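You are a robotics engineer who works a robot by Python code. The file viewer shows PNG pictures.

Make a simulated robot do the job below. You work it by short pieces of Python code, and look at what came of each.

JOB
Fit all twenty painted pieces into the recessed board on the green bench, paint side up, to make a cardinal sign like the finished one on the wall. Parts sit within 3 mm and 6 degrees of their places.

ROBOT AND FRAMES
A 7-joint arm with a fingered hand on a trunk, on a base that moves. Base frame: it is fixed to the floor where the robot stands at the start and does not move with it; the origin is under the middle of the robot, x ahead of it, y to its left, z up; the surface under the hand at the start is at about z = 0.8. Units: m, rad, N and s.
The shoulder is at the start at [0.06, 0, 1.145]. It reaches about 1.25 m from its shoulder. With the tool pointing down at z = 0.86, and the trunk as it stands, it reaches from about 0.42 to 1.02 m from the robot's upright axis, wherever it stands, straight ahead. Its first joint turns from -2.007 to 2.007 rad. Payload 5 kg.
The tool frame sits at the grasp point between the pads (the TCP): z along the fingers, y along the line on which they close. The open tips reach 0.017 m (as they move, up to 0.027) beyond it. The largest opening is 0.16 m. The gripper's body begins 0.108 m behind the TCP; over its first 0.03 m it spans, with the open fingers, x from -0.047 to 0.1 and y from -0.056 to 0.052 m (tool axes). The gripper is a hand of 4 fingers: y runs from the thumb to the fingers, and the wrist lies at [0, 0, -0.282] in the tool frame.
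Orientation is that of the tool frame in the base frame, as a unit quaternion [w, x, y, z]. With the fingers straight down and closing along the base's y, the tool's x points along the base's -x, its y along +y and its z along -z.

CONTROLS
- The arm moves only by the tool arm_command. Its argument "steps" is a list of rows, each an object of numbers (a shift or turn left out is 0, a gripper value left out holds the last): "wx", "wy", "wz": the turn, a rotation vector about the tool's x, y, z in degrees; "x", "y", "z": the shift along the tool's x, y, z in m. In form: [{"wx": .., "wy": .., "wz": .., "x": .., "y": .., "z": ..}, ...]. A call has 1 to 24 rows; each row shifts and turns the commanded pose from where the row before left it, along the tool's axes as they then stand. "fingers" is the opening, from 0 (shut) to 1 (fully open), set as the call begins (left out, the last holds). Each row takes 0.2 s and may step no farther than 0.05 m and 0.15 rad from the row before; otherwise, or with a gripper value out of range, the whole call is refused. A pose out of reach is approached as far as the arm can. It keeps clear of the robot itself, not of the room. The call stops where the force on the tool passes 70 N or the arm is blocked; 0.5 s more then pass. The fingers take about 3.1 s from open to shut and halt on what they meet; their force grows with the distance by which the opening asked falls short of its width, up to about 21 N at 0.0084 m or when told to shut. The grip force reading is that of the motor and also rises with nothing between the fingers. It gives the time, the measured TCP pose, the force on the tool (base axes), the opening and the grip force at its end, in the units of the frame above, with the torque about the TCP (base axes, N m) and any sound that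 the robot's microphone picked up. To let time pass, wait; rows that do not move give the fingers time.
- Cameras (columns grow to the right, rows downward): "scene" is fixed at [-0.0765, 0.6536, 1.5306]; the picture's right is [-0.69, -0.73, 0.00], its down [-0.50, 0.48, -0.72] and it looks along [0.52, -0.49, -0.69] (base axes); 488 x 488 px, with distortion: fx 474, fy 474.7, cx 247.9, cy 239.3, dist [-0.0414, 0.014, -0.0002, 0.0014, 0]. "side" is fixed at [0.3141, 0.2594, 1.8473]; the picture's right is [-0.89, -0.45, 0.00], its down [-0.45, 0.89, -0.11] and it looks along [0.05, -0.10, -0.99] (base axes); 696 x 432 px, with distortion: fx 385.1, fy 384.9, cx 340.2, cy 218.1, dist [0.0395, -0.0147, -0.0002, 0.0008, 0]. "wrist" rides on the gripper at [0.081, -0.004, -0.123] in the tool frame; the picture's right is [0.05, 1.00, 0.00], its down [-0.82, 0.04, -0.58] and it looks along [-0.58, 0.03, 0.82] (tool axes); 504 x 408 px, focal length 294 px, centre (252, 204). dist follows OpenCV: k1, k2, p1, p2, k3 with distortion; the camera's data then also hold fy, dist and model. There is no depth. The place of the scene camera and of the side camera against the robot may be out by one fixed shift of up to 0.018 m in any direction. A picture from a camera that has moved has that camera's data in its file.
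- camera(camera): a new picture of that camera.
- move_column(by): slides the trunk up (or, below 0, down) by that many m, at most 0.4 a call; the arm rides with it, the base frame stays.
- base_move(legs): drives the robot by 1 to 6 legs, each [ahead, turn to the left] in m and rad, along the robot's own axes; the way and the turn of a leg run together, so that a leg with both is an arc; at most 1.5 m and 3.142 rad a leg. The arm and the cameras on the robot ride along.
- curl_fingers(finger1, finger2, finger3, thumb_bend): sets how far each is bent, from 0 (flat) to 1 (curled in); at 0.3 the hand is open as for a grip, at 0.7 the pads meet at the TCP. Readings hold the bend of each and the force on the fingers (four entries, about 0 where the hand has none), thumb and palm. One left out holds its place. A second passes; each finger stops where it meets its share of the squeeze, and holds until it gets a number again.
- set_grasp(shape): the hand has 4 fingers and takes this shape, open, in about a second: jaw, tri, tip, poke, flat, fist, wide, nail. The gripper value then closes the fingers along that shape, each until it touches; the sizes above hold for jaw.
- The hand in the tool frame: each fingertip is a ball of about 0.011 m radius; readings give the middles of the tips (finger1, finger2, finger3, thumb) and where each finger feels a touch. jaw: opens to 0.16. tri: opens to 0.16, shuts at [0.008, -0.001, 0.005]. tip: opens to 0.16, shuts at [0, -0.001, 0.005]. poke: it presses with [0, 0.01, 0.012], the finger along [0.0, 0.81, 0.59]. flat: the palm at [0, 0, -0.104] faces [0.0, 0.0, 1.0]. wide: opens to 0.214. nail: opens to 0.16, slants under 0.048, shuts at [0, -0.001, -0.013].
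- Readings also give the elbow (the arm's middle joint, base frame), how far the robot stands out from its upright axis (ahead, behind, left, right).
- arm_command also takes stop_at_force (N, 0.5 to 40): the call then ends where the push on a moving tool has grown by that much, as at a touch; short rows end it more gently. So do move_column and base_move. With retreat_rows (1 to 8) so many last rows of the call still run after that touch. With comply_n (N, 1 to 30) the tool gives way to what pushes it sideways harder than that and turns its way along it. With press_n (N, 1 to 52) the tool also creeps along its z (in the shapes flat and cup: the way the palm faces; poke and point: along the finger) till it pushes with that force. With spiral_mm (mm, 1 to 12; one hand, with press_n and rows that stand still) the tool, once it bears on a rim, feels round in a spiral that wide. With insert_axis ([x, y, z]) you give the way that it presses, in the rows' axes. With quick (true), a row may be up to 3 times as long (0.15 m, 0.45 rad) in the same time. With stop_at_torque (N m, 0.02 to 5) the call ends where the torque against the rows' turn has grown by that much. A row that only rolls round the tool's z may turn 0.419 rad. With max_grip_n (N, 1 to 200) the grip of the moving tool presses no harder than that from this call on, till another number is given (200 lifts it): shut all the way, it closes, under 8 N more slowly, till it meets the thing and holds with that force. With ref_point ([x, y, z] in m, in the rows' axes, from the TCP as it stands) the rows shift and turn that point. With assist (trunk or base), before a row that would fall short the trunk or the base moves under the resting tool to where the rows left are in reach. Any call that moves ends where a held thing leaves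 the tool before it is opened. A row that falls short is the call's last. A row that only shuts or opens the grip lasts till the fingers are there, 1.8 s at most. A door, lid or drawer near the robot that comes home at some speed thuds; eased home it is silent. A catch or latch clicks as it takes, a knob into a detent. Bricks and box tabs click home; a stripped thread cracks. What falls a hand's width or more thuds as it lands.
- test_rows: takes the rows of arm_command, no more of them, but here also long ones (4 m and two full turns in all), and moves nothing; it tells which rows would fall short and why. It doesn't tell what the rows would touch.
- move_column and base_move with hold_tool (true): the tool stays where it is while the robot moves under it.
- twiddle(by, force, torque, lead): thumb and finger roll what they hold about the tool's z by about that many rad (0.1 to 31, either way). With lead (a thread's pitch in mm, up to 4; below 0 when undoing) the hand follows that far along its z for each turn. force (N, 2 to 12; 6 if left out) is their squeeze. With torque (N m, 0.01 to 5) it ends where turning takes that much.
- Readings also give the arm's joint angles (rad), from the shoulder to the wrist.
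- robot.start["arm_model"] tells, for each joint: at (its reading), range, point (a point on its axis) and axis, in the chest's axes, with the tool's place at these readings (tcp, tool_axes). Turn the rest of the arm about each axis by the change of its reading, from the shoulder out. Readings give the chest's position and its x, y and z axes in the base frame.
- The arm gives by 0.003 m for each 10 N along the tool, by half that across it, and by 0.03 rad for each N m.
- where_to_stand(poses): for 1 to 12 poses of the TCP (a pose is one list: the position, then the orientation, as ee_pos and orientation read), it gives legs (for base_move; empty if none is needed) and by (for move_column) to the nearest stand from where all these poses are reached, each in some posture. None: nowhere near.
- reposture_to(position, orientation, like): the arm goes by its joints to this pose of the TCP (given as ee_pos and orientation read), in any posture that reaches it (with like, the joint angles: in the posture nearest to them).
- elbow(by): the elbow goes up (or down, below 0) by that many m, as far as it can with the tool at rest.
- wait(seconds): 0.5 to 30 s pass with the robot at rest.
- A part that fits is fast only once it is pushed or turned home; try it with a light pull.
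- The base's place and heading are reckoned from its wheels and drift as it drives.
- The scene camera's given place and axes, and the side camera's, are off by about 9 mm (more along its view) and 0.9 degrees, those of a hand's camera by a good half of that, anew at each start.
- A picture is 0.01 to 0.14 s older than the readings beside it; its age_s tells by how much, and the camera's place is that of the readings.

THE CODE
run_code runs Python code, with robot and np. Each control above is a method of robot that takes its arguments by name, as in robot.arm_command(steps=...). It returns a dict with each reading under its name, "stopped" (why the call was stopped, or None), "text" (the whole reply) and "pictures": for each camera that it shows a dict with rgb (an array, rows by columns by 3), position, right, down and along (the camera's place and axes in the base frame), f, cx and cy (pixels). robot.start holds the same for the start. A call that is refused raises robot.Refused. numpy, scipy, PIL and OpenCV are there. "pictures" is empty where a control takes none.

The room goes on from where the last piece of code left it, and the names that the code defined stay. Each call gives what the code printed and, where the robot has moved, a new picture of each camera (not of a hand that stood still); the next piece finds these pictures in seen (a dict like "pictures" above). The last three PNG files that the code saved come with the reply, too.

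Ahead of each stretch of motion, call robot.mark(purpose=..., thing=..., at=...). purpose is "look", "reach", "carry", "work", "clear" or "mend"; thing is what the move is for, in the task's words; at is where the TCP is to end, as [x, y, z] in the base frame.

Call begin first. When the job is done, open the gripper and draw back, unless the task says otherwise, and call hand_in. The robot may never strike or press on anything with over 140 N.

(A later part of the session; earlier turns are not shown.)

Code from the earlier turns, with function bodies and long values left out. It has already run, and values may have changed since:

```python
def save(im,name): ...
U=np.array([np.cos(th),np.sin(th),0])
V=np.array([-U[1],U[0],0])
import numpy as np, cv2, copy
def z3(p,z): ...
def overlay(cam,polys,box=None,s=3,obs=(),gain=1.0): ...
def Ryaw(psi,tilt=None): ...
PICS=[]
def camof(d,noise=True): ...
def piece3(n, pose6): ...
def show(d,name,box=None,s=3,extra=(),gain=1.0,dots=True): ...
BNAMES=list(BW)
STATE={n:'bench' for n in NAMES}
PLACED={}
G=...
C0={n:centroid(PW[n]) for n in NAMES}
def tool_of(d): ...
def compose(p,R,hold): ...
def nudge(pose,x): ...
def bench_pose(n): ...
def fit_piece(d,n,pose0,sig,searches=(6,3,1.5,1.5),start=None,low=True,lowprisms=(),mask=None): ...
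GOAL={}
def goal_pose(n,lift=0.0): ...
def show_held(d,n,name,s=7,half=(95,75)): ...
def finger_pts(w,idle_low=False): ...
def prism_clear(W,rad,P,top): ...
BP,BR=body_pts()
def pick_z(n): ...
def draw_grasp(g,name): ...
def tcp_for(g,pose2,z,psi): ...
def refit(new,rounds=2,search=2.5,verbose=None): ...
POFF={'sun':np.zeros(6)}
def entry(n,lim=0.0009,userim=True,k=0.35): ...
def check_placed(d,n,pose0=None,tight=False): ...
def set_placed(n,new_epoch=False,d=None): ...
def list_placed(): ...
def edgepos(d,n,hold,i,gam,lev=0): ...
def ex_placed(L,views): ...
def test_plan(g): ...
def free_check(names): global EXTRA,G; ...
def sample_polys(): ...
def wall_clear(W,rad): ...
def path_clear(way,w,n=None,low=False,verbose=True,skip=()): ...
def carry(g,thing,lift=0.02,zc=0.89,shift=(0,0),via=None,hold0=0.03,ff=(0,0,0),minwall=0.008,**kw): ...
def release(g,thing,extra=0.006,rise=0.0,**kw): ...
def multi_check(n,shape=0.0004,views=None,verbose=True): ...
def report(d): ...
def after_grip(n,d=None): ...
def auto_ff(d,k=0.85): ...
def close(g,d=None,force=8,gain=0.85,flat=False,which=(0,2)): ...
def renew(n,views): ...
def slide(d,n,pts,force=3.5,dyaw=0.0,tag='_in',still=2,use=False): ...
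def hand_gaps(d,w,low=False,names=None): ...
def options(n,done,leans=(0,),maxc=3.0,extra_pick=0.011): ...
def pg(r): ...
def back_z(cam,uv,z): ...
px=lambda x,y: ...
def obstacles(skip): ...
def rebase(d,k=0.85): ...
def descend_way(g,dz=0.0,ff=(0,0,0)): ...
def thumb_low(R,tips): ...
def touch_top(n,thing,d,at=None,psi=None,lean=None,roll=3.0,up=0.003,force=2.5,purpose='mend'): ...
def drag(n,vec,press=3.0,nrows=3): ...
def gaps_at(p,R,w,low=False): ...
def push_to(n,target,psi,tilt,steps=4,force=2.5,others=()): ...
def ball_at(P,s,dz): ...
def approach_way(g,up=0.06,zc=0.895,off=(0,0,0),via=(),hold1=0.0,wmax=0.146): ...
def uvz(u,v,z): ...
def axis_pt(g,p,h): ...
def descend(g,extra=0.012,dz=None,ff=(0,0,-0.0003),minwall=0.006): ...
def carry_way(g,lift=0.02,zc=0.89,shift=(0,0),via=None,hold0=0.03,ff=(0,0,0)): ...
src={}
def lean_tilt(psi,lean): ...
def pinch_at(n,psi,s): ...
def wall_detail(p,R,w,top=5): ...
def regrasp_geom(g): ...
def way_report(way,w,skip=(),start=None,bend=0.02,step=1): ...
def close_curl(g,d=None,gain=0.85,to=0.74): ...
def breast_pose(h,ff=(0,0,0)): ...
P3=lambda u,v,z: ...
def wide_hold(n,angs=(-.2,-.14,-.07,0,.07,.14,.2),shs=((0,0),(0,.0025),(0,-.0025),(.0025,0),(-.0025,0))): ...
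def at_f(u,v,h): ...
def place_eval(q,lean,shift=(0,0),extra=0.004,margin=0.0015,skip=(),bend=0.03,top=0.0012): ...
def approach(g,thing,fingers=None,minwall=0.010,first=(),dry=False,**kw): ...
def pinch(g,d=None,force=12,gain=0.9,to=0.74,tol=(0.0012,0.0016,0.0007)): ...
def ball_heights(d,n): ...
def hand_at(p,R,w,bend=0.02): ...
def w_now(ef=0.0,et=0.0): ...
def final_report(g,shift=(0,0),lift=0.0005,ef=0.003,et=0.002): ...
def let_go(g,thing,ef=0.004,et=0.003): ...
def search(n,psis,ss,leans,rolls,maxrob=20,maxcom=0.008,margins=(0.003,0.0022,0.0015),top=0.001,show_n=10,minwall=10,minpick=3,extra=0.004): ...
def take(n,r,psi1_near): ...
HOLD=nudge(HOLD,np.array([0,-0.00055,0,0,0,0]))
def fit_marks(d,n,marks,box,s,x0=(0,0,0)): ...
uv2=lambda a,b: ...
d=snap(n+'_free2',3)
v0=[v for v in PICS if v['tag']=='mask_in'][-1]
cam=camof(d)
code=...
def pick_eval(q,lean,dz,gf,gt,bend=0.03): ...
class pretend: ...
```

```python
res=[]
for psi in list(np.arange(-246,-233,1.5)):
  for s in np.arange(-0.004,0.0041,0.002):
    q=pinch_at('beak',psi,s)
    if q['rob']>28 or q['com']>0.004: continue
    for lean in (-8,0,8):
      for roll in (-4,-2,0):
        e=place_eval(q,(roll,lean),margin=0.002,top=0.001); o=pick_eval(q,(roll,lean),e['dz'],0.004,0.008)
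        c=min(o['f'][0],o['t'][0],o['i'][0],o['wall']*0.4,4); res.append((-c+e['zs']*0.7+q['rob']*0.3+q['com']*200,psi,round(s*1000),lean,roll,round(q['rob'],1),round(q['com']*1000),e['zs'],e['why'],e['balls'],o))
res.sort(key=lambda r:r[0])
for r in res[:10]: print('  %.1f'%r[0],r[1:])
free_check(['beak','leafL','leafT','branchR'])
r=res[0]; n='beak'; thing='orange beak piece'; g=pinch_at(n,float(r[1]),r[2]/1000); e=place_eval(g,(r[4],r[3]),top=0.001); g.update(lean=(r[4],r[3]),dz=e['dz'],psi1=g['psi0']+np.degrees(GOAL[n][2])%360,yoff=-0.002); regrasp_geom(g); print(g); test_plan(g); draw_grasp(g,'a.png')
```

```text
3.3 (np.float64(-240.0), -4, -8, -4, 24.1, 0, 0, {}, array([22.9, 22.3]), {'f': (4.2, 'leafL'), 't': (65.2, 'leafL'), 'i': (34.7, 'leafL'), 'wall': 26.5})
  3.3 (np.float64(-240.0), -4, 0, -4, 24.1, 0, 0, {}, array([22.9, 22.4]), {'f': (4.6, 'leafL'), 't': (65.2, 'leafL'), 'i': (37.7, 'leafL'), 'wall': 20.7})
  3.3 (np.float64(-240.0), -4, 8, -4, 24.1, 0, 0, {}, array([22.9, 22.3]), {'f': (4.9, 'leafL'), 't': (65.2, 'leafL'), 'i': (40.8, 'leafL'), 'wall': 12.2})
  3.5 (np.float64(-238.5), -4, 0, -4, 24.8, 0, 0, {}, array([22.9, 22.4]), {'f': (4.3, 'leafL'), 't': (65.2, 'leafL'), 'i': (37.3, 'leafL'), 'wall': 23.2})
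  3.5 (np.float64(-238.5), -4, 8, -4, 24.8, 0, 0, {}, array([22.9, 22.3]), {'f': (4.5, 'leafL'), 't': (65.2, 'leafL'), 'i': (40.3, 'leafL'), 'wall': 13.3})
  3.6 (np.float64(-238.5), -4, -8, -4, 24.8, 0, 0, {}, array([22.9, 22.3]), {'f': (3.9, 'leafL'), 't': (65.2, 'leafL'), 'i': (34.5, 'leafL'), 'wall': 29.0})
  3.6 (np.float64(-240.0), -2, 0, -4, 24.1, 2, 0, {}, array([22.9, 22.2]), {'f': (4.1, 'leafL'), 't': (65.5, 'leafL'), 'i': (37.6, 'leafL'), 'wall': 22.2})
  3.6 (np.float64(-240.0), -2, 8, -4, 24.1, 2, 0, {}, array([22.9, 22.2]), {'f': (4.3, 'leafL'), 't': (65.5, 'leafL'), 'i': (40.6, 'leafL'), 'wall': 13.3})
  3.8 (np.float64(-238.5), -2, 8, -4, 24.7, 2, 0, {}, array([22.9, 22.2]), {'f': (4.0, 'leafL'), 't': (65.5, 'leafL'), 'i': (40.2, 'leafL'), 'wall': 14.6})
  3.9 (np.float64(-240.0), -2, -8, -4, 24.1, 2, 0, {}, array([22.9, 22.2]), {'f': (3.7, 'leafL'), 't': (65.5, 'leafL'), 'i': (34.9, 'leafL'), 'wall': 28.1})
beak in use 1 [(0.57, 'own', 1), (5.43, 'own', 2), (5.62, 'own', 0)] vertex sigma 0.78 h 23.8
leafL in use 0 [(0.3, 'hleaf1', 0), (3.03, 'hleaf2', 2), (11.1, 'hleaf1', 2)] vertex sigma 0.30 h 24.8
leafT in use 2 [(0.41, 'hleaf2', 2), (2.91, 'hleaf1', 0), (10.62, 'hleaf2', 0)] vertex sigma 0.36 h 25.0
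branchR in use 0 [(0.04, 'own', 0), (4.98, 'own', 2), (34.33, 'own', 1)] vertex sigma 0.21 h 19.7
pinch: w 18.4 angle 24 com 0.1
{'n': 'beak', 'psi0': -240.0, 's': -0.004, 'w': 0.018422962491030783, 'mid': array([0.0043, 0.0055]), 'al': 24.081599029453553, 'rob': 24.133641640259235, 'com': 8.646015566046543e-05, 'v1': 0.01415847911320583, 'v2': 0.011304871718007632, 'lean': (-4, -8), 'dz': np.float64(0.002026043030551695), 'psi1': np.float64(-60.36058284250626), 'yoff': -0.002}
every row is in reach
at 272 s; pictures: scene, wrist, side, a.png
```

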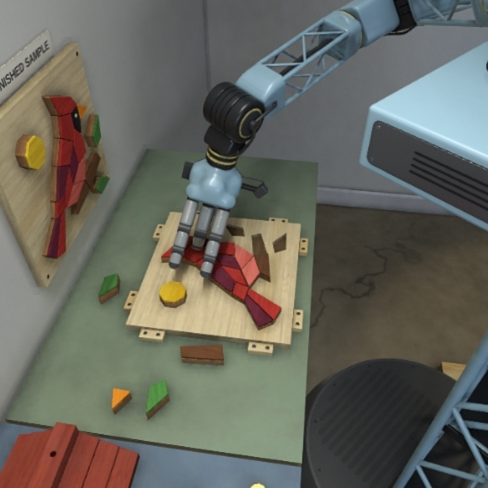

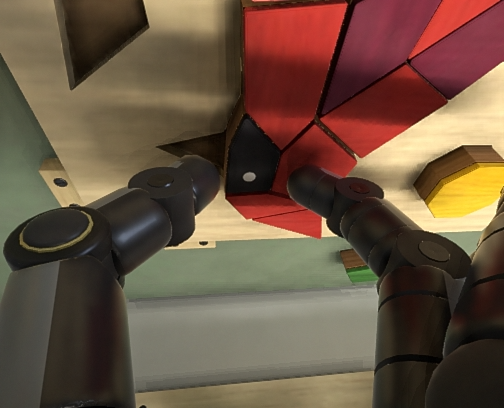

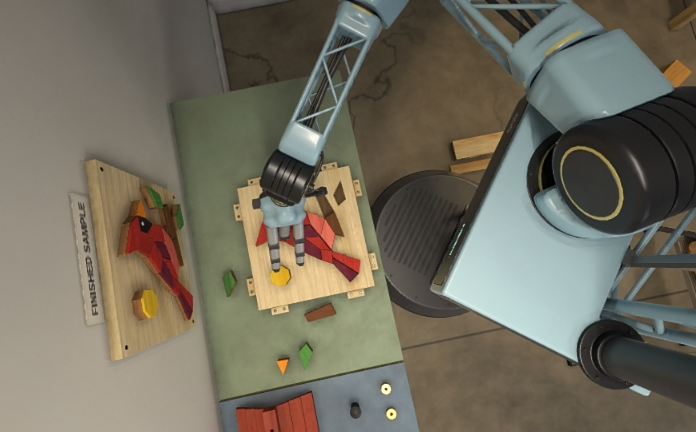

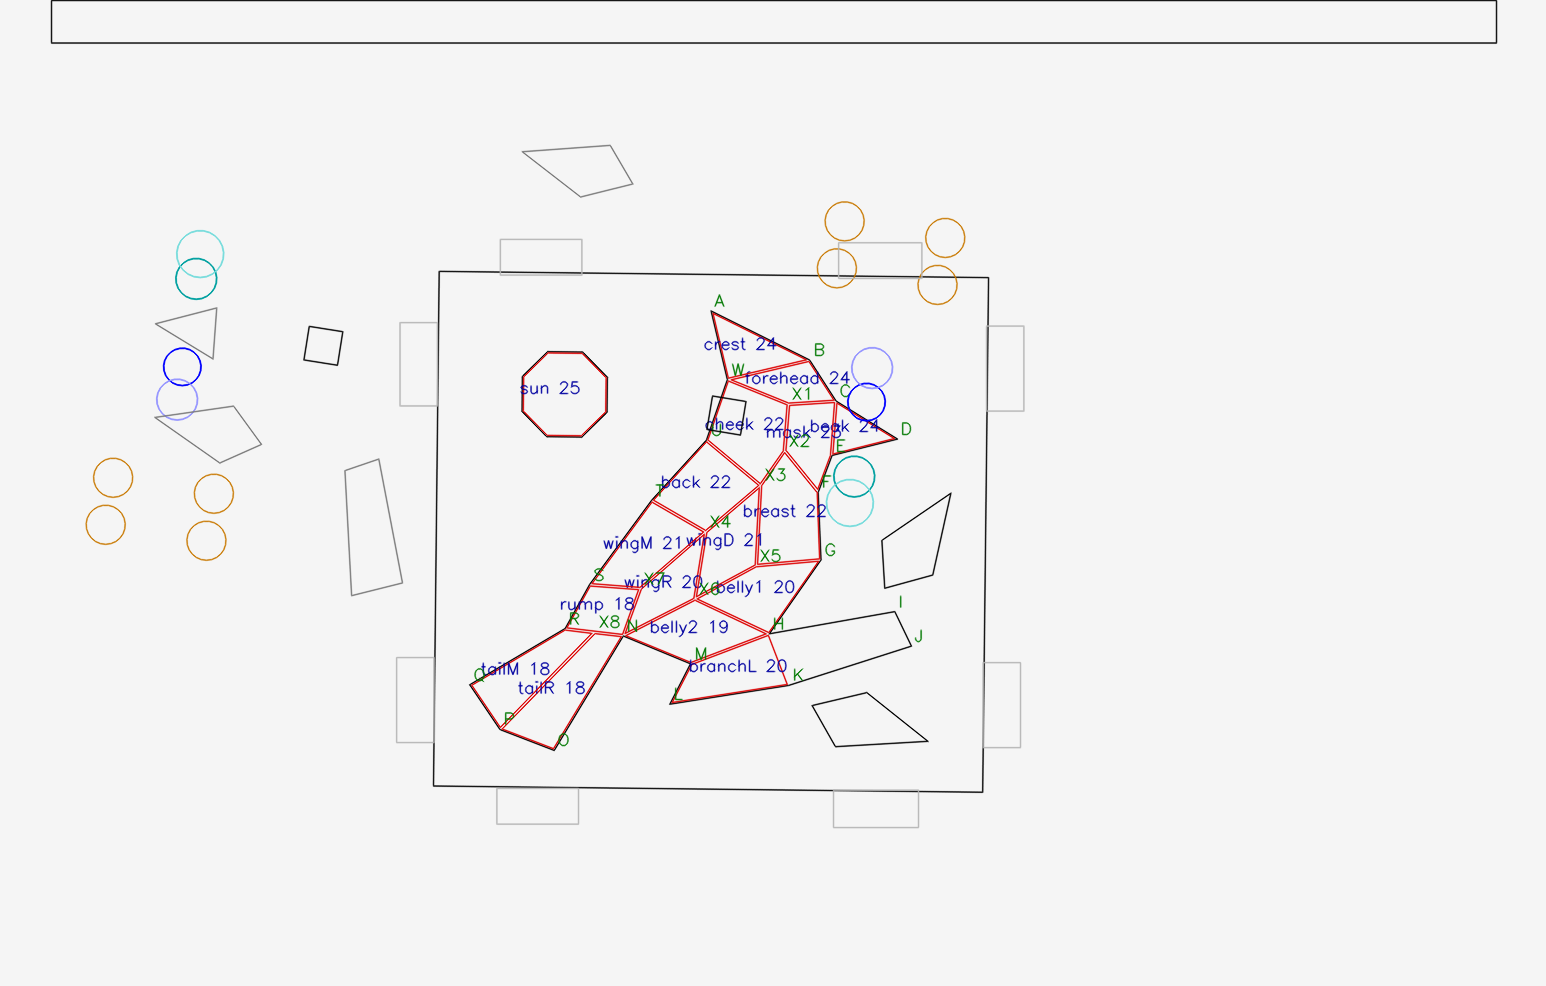

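```python
g['lean']=(-3,-4); e=place_eval(dict(g,**pinch_at(n,g['psi0'],g['s'])),g['lean'],top=0.0008); g['dz']=e['dz']; print(e,pick_eval(pinch_at(n,g['psi0'],g['s']),g['lean'],g['dz'],0.004,0.008))
rebase(d); way=approach(g,thing,up=0.055,zc=0.888,dry=True)
d=approach(g,thing,up=0.055,zc=0.888); L=refit([d],rounds=2,search=3); show(d,'a.png')
```

```text
{'zs': 0, 'why': {}, 'dz': np.float64(0.0023906513492915754), 'pick': 3.0, 'wall': 25.5, 'balls': array([22.9, 23.1]), 'psi1': np.float64(-60.36058284250626)} {'f': (4.0, 'leafL'), 't': (65.2, 'leafL'), 'i': (35.5, 'leafL'), 'wall': 23.8}
   path of 13 rows, opening 35: fingers-wall 51 (row 13), body-wall 75 (row 13), things 26.6 (mask, row 2)
   1 [0.1456 0.5406 0.8715] -321 {'wall': (200.3, ''), 'finger': (9.8, 'cheek'), 'thumb': (12.2, 'mask'), 'idle': (39.2, 'wingM')}
   2 [0.1227 0.5452 0.8881] -318 {'wall': (200.7, ''), 'finger': (27.6, 'cheek'), 'thumb': (23.7, 'mask'), 'idle': (57.4, 'wingM')}
   3 [0.0895 0.5517 0.8886] -311 {'wall': (192.9, ''), 'finger': (39.7, 'cheek'), 'thumb': (35.2, 'mask'), 'idle': (68.8, 'sun')}
   4 [0.0563 0.5583 0.889 ] -303 {'wall': (179.7, ''), 'finger': (37.0, 'sun'), 'thumb': (37.5, 'forehead'), 'idle': (71.3, 'sun')}
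   5 [0.0231 0.5649 0.8894] -295 {'wall': (167.2, ''), 'finger': (36.2, 'sun'), 'thumb': (41.6, 'sun'), 'idle': (71.7, 'board')}
   6 [-0.0101  0.5714  0.8897] -288 {'wall': (150.5, ''), 'finger': (36.2, 'sun'), 'thumb': (37.0, 'sun'), 'idle': (68.1, 'branchR')}
   7 [-0.0433  0.578   0.8901] -280 {'wall': (125.9, ''), 'finger': (39.9, 'sun'), 'thumb': (37.2, 'sun'), 'idle': (68.1, 'branchR')}
   8 [-0.0766  0.5846  0.8905] -272 {'wall': (104.6, ''), 'finger': (55.7, 'board'), 'thumb': (41.9, 'sun'), 'idle': (68.7, 'branchR')}
   9 [-0.1098  0.5911  0.8908] -265 {'wall': (86.9, ''), 'finger': (62.0, 'branchR'), 'thumb': (57.2, 'board'), 'idle': (71.3, 'branchR')}
   10 [-0.143   0.5977  0.8912] -257 {'wall': (72.9, ''), 'finger': (59.2, 'leafL'), 'thumb': (63.8, 'board'), 'idle': (76.2, 'leafL')}
   11 [-0.1762  0.6043  0.8916] -250 {'wall': (62.5, ''), 'finger': (52.1, 'leafL'), 'thumb': (60.5, 'beak'), 'idle': (82.4, 'leafL')}
   12 [-0.2027  0.6095  0.8909] -243 {'wall': (56.4, ''), 'finger': (50.5, 'beak'), 'thumb': (51.9, 'beak'), 'idle': (83.2, 'leafL')}
   13 [-0.2145  0.6118  0.8839] -240 {'wall': (51.2, ''), 'finger': (44.4, 'beak'), 'thumb': (46.2, 'beak'), 'idle': (76.5, 'leafL')}
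   path of 13 rows, opening 35: fingers-wall 51 (row 13), body-wall 75 (row 13), things 26.6 (mask, row 2)
t 275.4 p [0.3436, 0.5539, 0.8816] yaw 120.3 err mm [ 3.1  2.2 -2.3] deg [-0.29  0.13  0.21] F [0.3, -0.4, 0.0] w 0.1391 ff [0.0, 0.0, 0.1, 0.0, 0.0, 0.0] tips [-0.0001  0.0293  0.0063] [-0.0007 -0.0271  0.0042] q7 1.508  
beak_pre view 43 0.64 dn [ 0.5 -0.4  0.6 -0.5  1.2 -3.7] | vis-cmd [ 2.3  1.9 -2.7] [-0.26  0.04  0.39]
   elbow [0.233 0.498 1.294] [-0.194, 1.726, 1.255, 1.805, 1.401, -1.243, 1.508]
he [ 0.0004  0.0035  0.0036  0.0028  0.0042 -0.0015] [0.0001 0.0001 0.0002 0.0003 0.0004 0.0004]
zt [0.8009] zb [0.8173] dep [0.006] tp [0.0046] bias [0.146]
beak_pre [ 0.2 -0.1 -0.2  0.6  0.6 -2.4] 62 0.53
gaps [0.0007] [0.0001] worst shape [(1.0, 'mask'), (1.4, 'breast'), (1.4, 'wingR'), (1.6, 'cheek')]
at 275 s; pictures: scene, wrist, side, a.png
```

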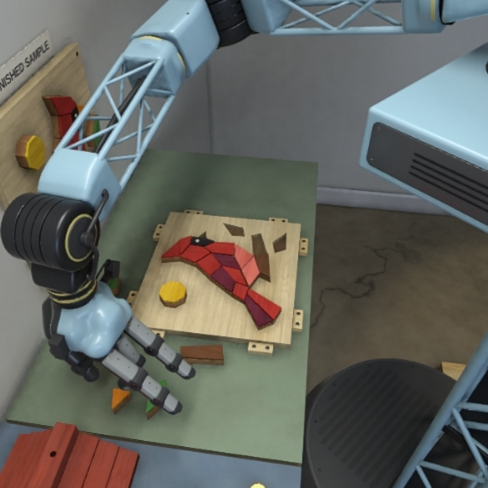

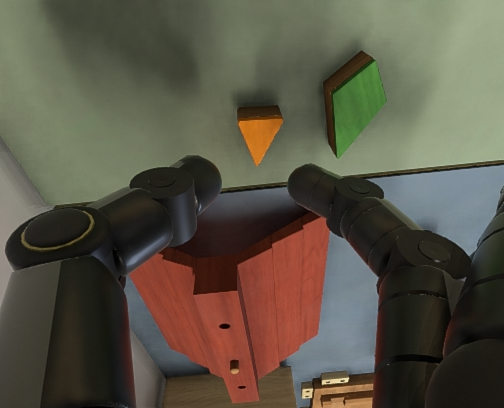

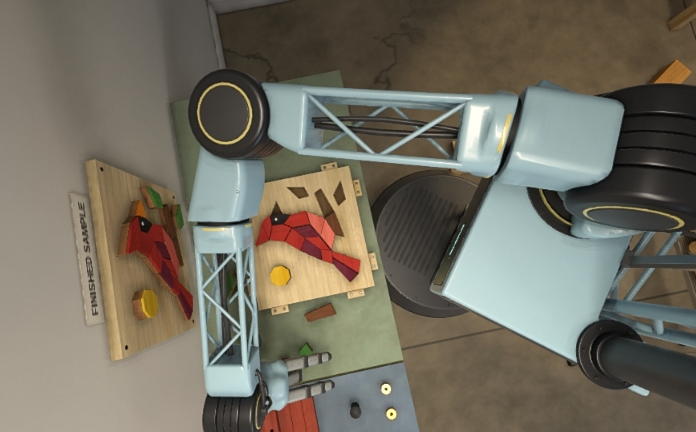

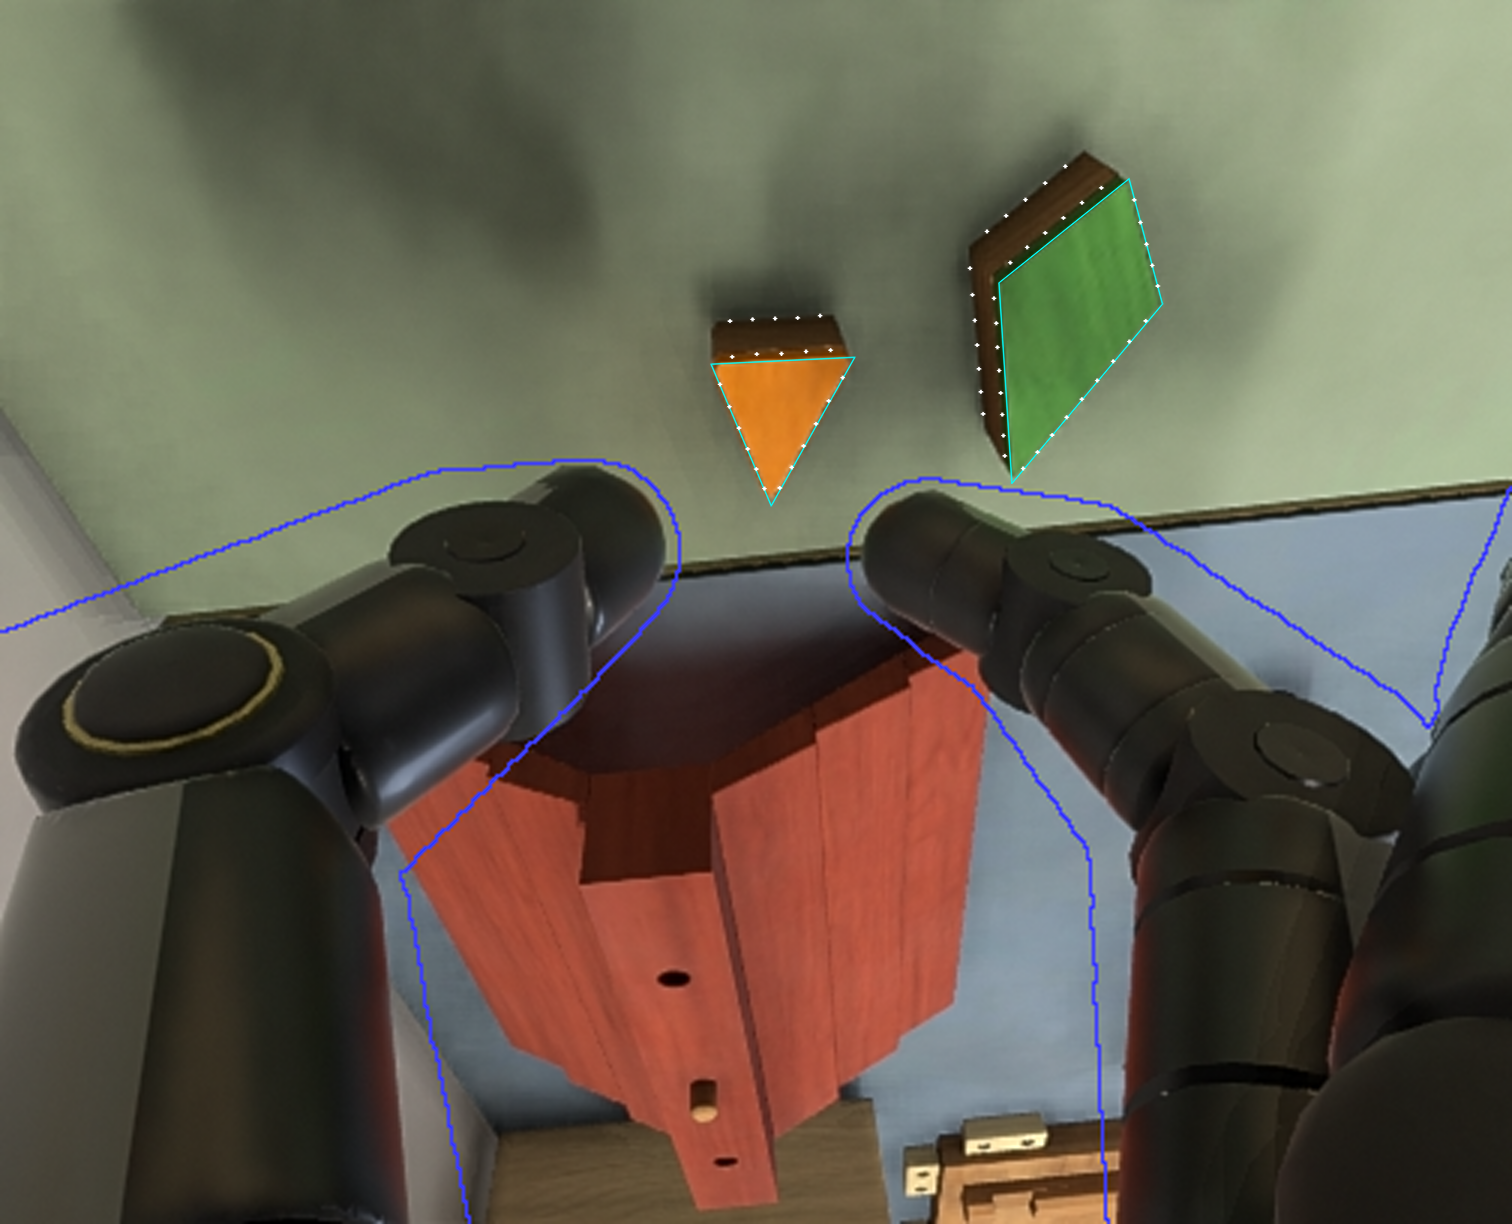

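```python
q=pinch_at(n,g['psi0'],g['s']); e=place_eval(q,g['lean'],top=0.0008); g['dz']=e['dz']; print(q['al'],q['com'],e,pick_eval(q,g['lean'],g['dz'],0.004,0.008))
rebase(d,0.75); d=descend(g,extra=0.012); L=refit([d],rounds=1); show(d,'a.png',(100,60,420,300),4,gain=1.3)
pv,R=tool_of(d); print([round(float(((pv+R@t)[2]-G['zt'][0])*1000),1) for t in finger_pts(g['w'])[0][[0,10]]],G['hbeak_'])
```

```text
24.790475458910745 8.380444909541086e-05 {'zs': 0, 'why': {}, 'dz': np.float64(0.002194894889632447), 'pick': 3.1, 'wall': 24.9, 'balls': array([22.7, 22.9]), 'psi1': np.float64(-60.74835398569928)} {'f': (4.1, 'leafL'), 't': (65.6, 'leafL'), 'i': (35.1, 'leafL'), 'wall': 23.2}
pinch: w 18.1 angle 25 com 0.1
   path of 6 rows, opening 30: fingers-wall 24 (row 6), body-wall 25 (row 6), things 2.3 (beak, row 5)
t 277.1 p [0.3348, 0.5541, 0.83] yaw 119.6 err mm [-1.5  0.   1.4] deg [-0.03 -0.29 -0.48] F [0.6, 0.3, 0.0] w 0.0297 ff [0.0, 0.0, 0.1, 0.0, 0.0, 0.0] tips [0.0001 0.0254 0.0068] [-0.0004 -0.0277  0.0045] q7 1.525  
beak_low view 46 0.42 dn [-0.1  0.6 -1.2  0.2  0.3 -7.1] | vis-cmd [-1.1 -1.1  2.1] [ 0.1  -0.5  -0.15]
   off the wanted grasp (tool axes) mm [ 0.2  1.6 -1.7]
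he [ 0.0004  0.0035  0.0036  0.0029  0.0042 -0.0016] [0.0001 0.0001 0.0002 0.0003 0.0004 0.0004]
zt [0.8009] zb [0.8173] dep [0.006] tp [0.0046] bias [0.145]
beak_low [-0.1  0.7 -1.2  2.  -0.2 -5.6] 63 0.41
gaps [0.0007] [0.0001] worst shape [(1.1, 'bird'), (1.3, 'wingR'), (1.4, 'breast'), (1.6, 'cheek')]
[24.2, 24.8] [0.0236]
at 277 s; pictures: scene, wrist, side, a.png
```

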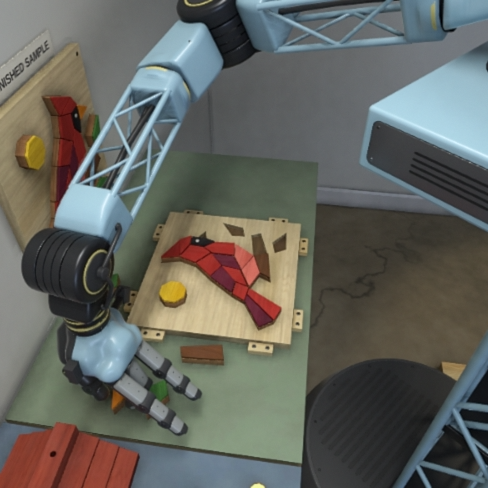

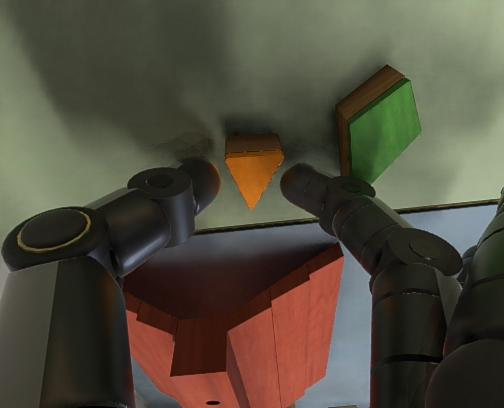

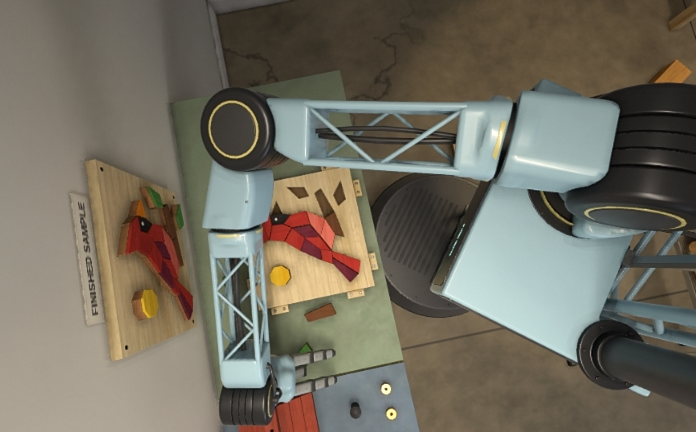

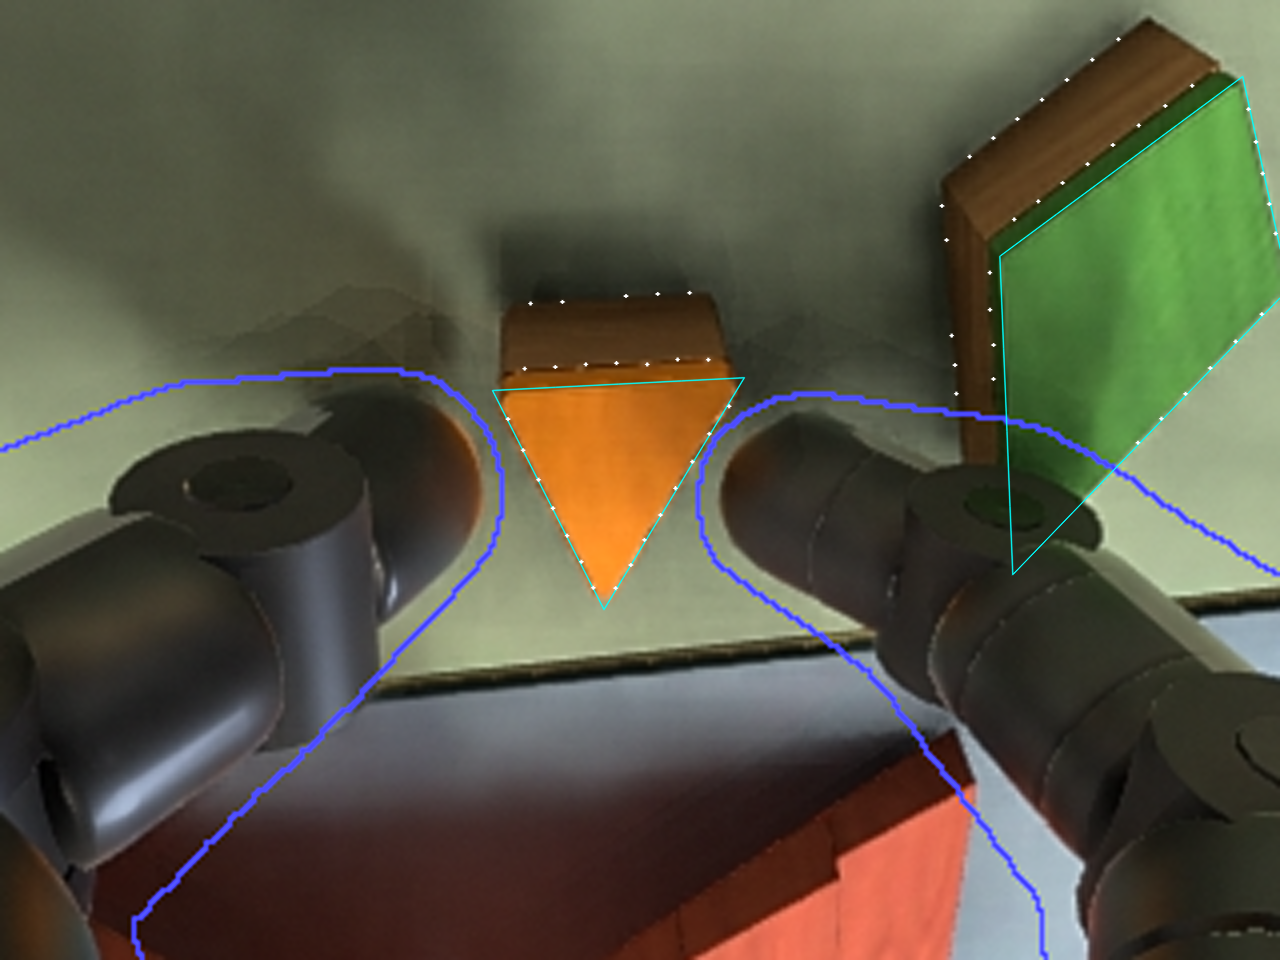

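```python
g['yoff']=-0.0002; g['dz']-=0.0003; d=close(g,force=7,gain=0.95); show_held(d,n,'a.png',s=6,half=(110,90)); ball_heights(d,n); sh=entry(n,k=0.2); final_report(g)
```

```text
pinch: w 18.2 angle 25 com 0.1
   correction (tool axes) [-0.2  0.3  2. ]
t 278.0 p [0.3348, 0.5534, 0.8283] yaw 119.6 err mm [-1.1 -0.8  1.6] deg [-0.03 -0.29 -0.48] F [0.5, -0.3, -0.1] w 0.0152 ff [0.0, 0.1, 0.0, 0.0, 0.1, 0.1] tips [0.     0.0171 0.0064] [-0.0003 -0.0213  0.0042] q7 1.525  
   bend [0.03, 0.67, 0.01, 0.65]
t 278.7 p [0.3348, 0.5533, 0.8283] yaw 119.6 err mm [-1.1 -0.9  1.6] deg [-0.03 -0.29 -0.48] F [-0.7, -0.7, -0.5] w 0.0001 ff [0.1, 0.0, 0.1, 0.0, 0.0, 0.0] tips [0.0002 0.0079 0.0078] [ 0.0005 -0.0144  0.0044] q7 1.525  
   bend [0.03, 0.71, 0.01, 0.69]
beak_grip view 29 0.16 dn [-0.1 -0.4 -0.5  1.8 -0.6 -0.2] | vis-cmd [-1.  -0.8  1.1] [-0.02 -0.28 -0.41]
   hold: n [0] med [None] shift [0. 0. 0.] turn [0. 0. 0.] sig [3.  3.  0.5] [0.9 1.1 4.6]
   balls over the bottom [19.5, 21.8] of 23.6
   entry shift [-0.5  0.9] {'rim': 1.18, 'forehead': 1.89, 'mask': 1.66} at goal {'rim': 0.77, 'forehead': 2.44, 'mask': 2.69}
   1 [0.1761 0.5442 0.8387] -61 {'wall': (83.9, ''), 'finger': (4.7, 'board'), 'thumb': (4.7, 'board'), 'idle': (36.3, 'cleat')}
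at 279 s; pictures: scene, wrist, side, a.png
```

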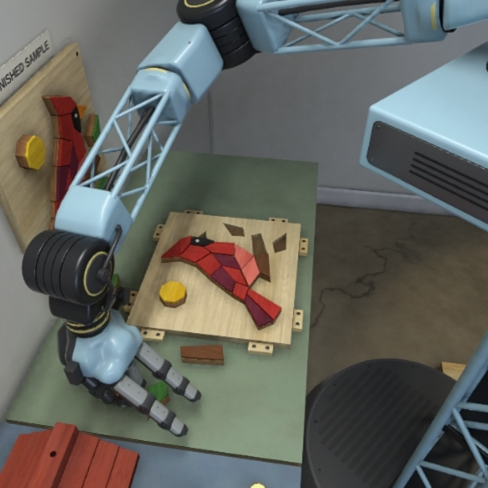

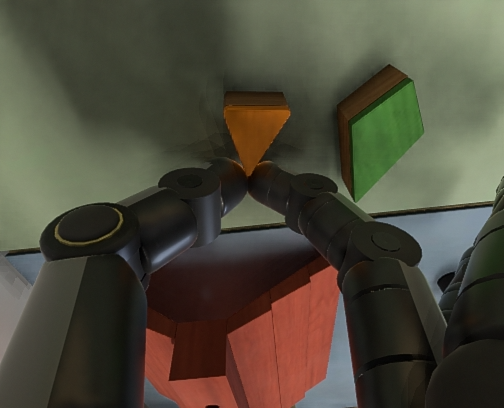

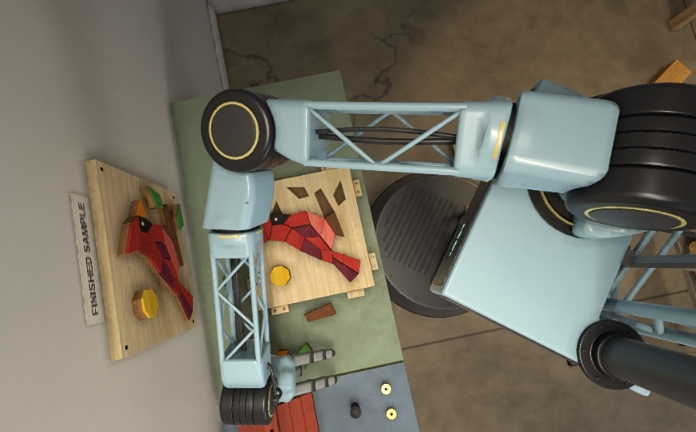

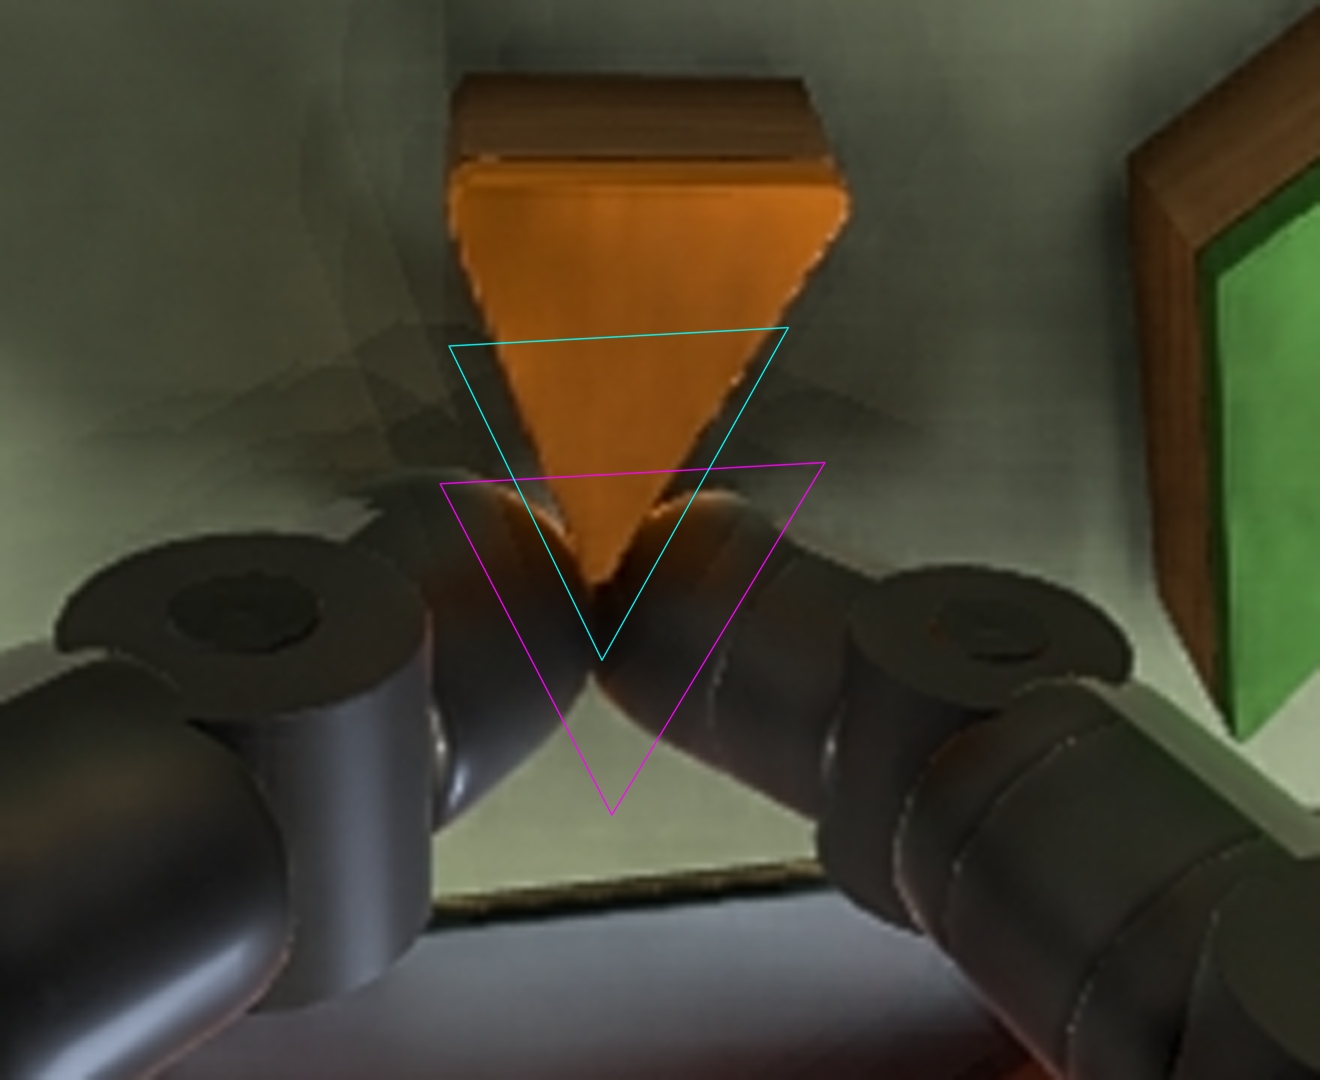

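```python
STATE[n]='bench'; d['state'][n]='bench'; d['hobs']=None; d['held']=None; d['tag']='beak_slid'; cam=camof(d); ztop=G['zt'][0]+G['hbeak_'][0]
cc=cam.proj(compose(*tool_of(d),HOLD)[:3]-[0,0,0.01]); x0,y0=int(cc[0]-110),int(cc[1]-90)
pts=cam.back((np.array([[438,183],[868,183],[600,600]])+.5)/6-.5+[x0,y0],ztop)[:,:2]; print(np.round(pts,4),np.round(G[n],4))
sh0=pts.mean(0)-G[n].mean(0)
c=[fit_piece(d,n,bench_pose(n),[.05,.05,.00002,.0002,.0002,.2],searches=(5,3,1.5,1.5),start=np.r_[sh0+np.array(o),0,0,0,a]) for o in ((0,0),(.002,0),(-.002,0),(0,.002),(0,-.002)) for a in (-.06,0,.06)]
ps,o,info=max(c,key=lambda a:float(np.sum(1/(1+(a[2]['r']/1.5)**2))) if a[2]['n'] else -1); print(info['n'],info['med'],np.round(info['x'][:2]*1000,1),np.degrees(info['x'][5]))
save(overlay(cam,[(piece3(n,ps),(0,255,255))],(170,60,330,220),6,[o],gain=1.3),'a.png')
```

```text
[[0.3653 0.5271]
 [0.34   0.5114]
 [0.3372 0.5505]] [[0.3293 0.5306]
 [0.3537 0.5477]
 [0.3239 0.5695]]
23 0.7147063174074371 [ 12.  -18.7] -4.767720288083504
at 279 s; pictures: a.png
```

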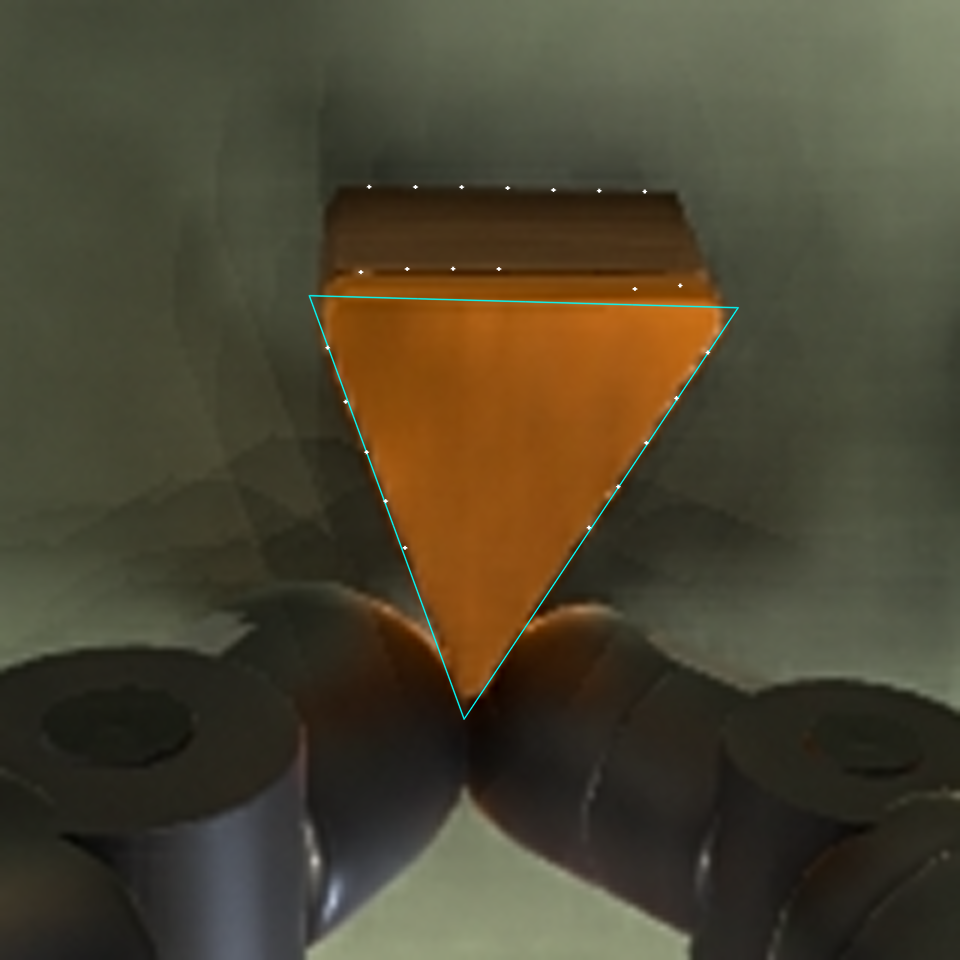

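```python
import time
import os,re,glob
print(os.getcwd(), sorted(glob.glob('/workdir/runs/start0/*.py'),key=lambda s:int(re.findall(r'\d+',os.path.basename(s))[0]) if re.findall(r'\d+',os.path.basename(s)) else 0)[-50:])
def find_src(name):
    fs=sorted(glob.glob('/workdir/runs/start0/lib*.py'),key=lambda s:int(re.findall(r'\d+',os.path.basename(s))[0]) if re.findall(r'\d+',os.path.basename(s)) else 0)
    import ast
    out=None
    for f in fs:
        t=open(f).read()
        try: tr=ast.parse(t)
        except: continue
        for nd in tr.body:
            if isinstance(nd,(ast.FunctionDef,ast.ClassDef)) and nd.name==name: out=(os.path.basename(f),ast.get_source_segment(t,nd))
    return out
def S_(name):
    o=find_src(name)
    if o: print('#',o[0]); print(o[1])
    elif name in src: print(src[name][1])
    else: print('no source',name)
for nm in ['ba','add_view','observe','pinch','search','take','pinch_at','place_eval','pick_eval','regrasp_geom']:
    S_(nm)
```

```text
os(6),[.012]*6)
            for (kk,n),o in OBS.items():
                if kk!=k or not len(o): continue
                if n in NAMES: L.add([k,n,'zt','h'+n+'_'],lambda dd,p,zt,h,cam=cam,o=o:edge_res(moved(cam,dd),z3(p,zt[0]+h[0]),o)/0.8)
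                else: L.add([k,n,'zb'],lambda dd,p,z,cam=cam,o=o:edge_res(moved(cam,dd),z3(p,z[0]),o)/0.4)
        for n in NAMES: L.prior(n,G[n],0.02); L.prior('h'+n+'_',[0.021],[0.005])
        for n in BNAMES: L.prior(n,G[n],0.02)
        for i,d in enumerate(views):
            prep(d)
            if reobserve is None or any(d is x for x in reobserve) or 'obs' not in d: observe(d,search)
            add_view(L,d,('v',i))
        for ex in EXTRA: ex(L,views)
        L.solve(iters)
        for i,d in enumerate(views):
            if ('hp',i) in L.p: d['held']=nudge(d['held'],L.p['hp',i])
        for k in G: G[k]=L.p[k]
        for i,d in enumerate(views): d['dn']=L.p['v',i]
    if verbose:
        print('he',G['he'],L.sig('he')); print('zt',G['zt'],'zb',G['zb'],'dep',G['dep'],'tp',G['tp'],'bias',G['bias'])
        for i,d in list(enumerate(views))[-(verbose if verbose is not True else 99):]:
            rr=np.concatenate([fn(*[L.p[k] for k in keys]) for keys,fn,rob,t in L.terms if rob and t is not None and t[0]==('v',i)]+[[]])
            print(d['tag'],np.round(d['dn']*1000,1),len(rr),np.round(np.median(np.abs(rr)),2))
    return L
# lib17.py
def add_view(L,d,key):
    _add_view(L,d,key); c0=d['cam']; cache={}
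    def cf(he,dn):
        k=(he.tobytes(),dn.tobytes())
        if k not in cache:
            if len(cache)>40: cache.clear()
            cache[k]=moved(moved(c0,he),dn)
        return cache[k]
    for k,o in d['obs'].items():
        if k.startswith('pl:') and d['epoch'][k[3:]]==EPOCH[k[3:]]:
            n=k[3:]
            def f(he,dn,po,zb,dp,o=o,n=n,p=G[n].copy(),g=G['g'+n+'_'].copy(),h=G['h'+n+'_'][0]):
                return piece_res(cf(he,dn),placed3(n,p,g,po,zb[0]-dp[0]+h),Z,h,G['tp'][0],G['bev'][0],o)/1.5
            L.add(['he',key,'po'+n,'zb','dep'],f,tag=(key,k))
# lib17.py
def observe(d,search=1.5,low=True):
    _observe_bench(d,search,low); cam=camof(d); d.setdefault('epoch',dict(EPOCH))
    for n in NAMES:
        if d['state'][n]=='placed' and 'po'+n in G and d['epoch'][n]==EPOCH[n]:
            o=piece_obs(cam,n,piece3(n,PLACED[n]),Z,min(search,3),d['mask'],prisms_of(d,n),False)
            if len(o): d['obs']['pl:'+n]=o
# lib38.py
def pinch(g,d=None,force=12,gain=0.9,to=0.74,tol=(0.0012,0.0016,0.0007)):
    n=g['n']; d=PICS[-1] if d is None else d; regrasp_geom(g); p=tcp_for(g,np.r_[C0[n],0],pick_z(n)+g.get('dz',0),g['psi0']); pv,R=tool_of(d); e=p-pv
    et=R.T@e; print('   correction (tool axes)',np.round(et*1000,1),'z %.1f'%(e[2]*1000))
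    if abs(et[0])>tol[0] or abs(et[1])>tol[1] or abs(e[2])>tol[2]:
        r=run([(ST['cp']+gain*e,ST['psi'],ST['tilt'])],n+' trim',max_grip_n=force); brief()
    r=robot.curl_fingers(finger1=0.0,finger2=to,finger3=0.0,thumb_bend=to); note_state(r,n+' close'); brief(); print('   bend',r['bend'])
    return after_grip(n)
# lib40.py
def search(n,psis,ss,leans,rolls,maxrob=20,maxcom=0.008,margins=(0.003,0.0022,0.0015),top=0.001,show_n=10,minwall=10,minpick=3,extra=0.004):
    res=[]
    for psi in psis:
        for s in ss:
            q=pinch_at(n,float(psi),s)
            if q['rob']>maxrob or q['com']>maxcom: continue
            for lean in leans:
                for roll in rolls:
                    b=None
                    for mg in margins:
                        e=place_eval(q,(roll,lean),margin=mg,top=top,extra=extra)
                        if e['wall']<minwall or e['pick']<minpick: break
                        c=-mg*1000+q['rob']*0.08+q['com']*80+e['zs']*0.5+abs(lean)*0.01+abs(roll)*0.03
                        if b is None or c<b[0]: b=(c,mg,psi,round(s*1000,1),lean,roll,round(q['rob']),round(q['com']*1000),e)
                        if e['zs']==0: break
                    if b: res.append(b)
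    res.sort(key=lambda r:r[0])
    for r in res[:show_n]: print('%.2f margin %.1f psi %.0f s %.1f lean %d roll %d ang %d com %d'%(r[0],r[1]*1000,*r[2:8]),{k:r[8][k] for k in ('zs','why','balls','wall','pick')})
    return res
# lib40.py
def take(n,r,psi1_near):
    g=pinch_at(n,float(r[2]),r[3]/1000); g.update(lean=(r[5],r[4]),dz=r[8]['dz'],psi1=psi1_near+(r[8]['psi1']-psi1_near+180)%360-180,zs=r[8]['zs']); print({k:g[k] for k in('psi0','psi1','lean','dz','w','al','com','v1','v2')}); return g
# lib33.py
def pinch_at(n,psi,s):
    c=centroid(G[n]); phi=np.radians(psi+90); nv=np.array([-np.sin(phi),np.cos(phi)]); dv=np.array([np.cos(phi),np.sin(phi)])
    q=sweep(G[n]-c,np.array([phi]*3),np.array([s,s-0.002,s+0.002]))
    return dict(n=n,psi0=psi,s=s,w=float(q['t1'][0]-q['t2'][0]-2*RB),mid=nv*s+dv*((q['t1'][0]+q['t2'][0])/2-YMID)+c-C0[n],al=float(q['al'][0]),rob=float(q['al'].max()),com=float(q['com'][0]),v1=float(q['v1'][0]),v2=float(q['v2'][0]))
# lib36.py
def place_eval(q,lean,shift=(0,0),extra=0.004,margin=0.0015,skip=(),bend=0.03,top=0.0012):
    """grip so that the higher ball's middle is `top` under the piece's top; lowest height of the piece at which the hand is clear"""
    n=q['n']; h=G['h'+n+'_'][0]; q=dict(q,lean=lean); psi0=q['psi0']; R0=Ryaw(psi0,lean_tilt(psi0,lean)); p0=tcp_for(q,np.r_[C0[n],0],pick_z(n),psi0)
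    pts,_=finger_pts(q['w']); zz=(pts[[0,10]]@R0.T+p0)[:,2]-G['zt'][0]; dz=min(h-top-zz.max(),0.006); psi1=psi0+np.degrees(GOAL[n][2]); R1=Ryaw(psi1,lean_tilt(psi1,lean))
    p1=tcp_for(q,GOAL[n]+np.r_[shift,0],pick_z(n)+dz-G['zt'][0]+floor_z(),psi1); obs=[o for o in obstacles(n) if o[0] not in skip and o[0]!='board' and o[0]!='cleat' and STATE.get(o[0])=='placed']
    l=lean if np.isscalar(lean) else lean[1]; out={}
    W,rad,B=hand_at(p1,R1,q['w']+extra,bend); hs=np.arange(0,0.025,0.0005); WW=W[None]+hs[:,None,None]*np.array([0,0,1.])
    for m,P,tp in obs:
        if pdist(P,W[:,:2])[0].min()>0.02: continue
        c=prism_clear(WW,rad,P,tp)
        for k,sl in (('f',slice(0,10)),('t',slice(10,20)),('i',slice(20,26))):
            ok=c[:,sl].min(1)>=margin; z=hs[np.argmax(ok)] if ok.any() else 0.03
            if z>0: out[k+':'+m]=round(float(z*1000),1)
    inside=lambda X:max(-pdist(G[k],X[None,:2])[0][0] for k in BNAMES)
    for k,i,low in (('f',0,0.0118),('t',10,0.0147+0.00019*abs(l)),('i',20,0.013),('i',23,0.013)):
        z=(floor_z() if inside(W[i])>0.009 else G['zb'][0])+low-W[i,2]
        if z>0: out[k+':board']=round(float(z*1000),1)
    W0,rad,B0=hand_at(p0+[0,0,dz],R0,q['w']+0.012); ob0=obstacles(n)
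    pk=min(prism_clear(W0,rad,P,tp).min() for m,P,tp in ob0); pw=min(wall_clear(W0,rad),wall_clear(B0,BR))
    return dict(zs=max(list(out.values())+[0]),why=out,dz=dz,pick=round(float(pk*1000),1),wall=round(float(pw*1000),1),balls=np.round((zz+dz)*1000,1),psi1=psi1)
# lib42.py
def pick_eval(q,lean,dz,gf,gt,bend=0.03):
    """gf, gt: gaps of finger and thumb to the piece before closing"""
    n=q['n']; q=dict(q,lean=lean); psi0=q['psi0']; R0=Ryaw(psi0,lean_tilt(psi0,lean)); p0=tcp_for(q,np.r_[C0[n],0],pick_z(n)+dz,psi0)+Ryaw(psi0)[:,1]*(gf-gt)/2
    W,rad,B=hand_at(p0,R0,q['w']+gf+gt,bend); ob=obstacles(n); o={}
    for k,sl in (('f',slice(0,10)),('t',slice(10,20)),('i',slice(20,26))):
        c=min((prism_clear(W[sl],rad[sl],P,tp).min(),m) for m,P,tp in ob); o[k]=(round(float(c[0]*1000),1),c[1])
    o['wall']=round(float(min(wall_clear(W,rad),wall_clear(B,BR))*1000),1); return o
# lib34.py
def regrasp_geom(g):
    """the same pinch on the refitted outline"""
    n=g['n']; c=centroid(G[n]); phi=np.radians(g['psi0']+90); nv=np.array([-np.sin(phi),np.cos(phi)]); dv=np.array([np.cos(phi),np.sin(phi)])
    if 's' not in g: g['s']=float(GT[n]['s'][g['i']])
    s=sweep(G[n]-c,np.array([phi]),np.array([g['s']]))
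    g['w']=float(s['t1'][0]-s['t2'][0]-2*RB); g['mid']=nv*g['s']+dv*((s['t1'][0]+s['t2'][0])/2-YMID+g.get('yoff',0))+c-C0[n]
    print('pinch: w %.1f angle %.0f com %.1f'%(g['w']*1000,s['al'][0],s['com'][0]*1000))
at 279 s; pictures: none, as the robot has not moved
```

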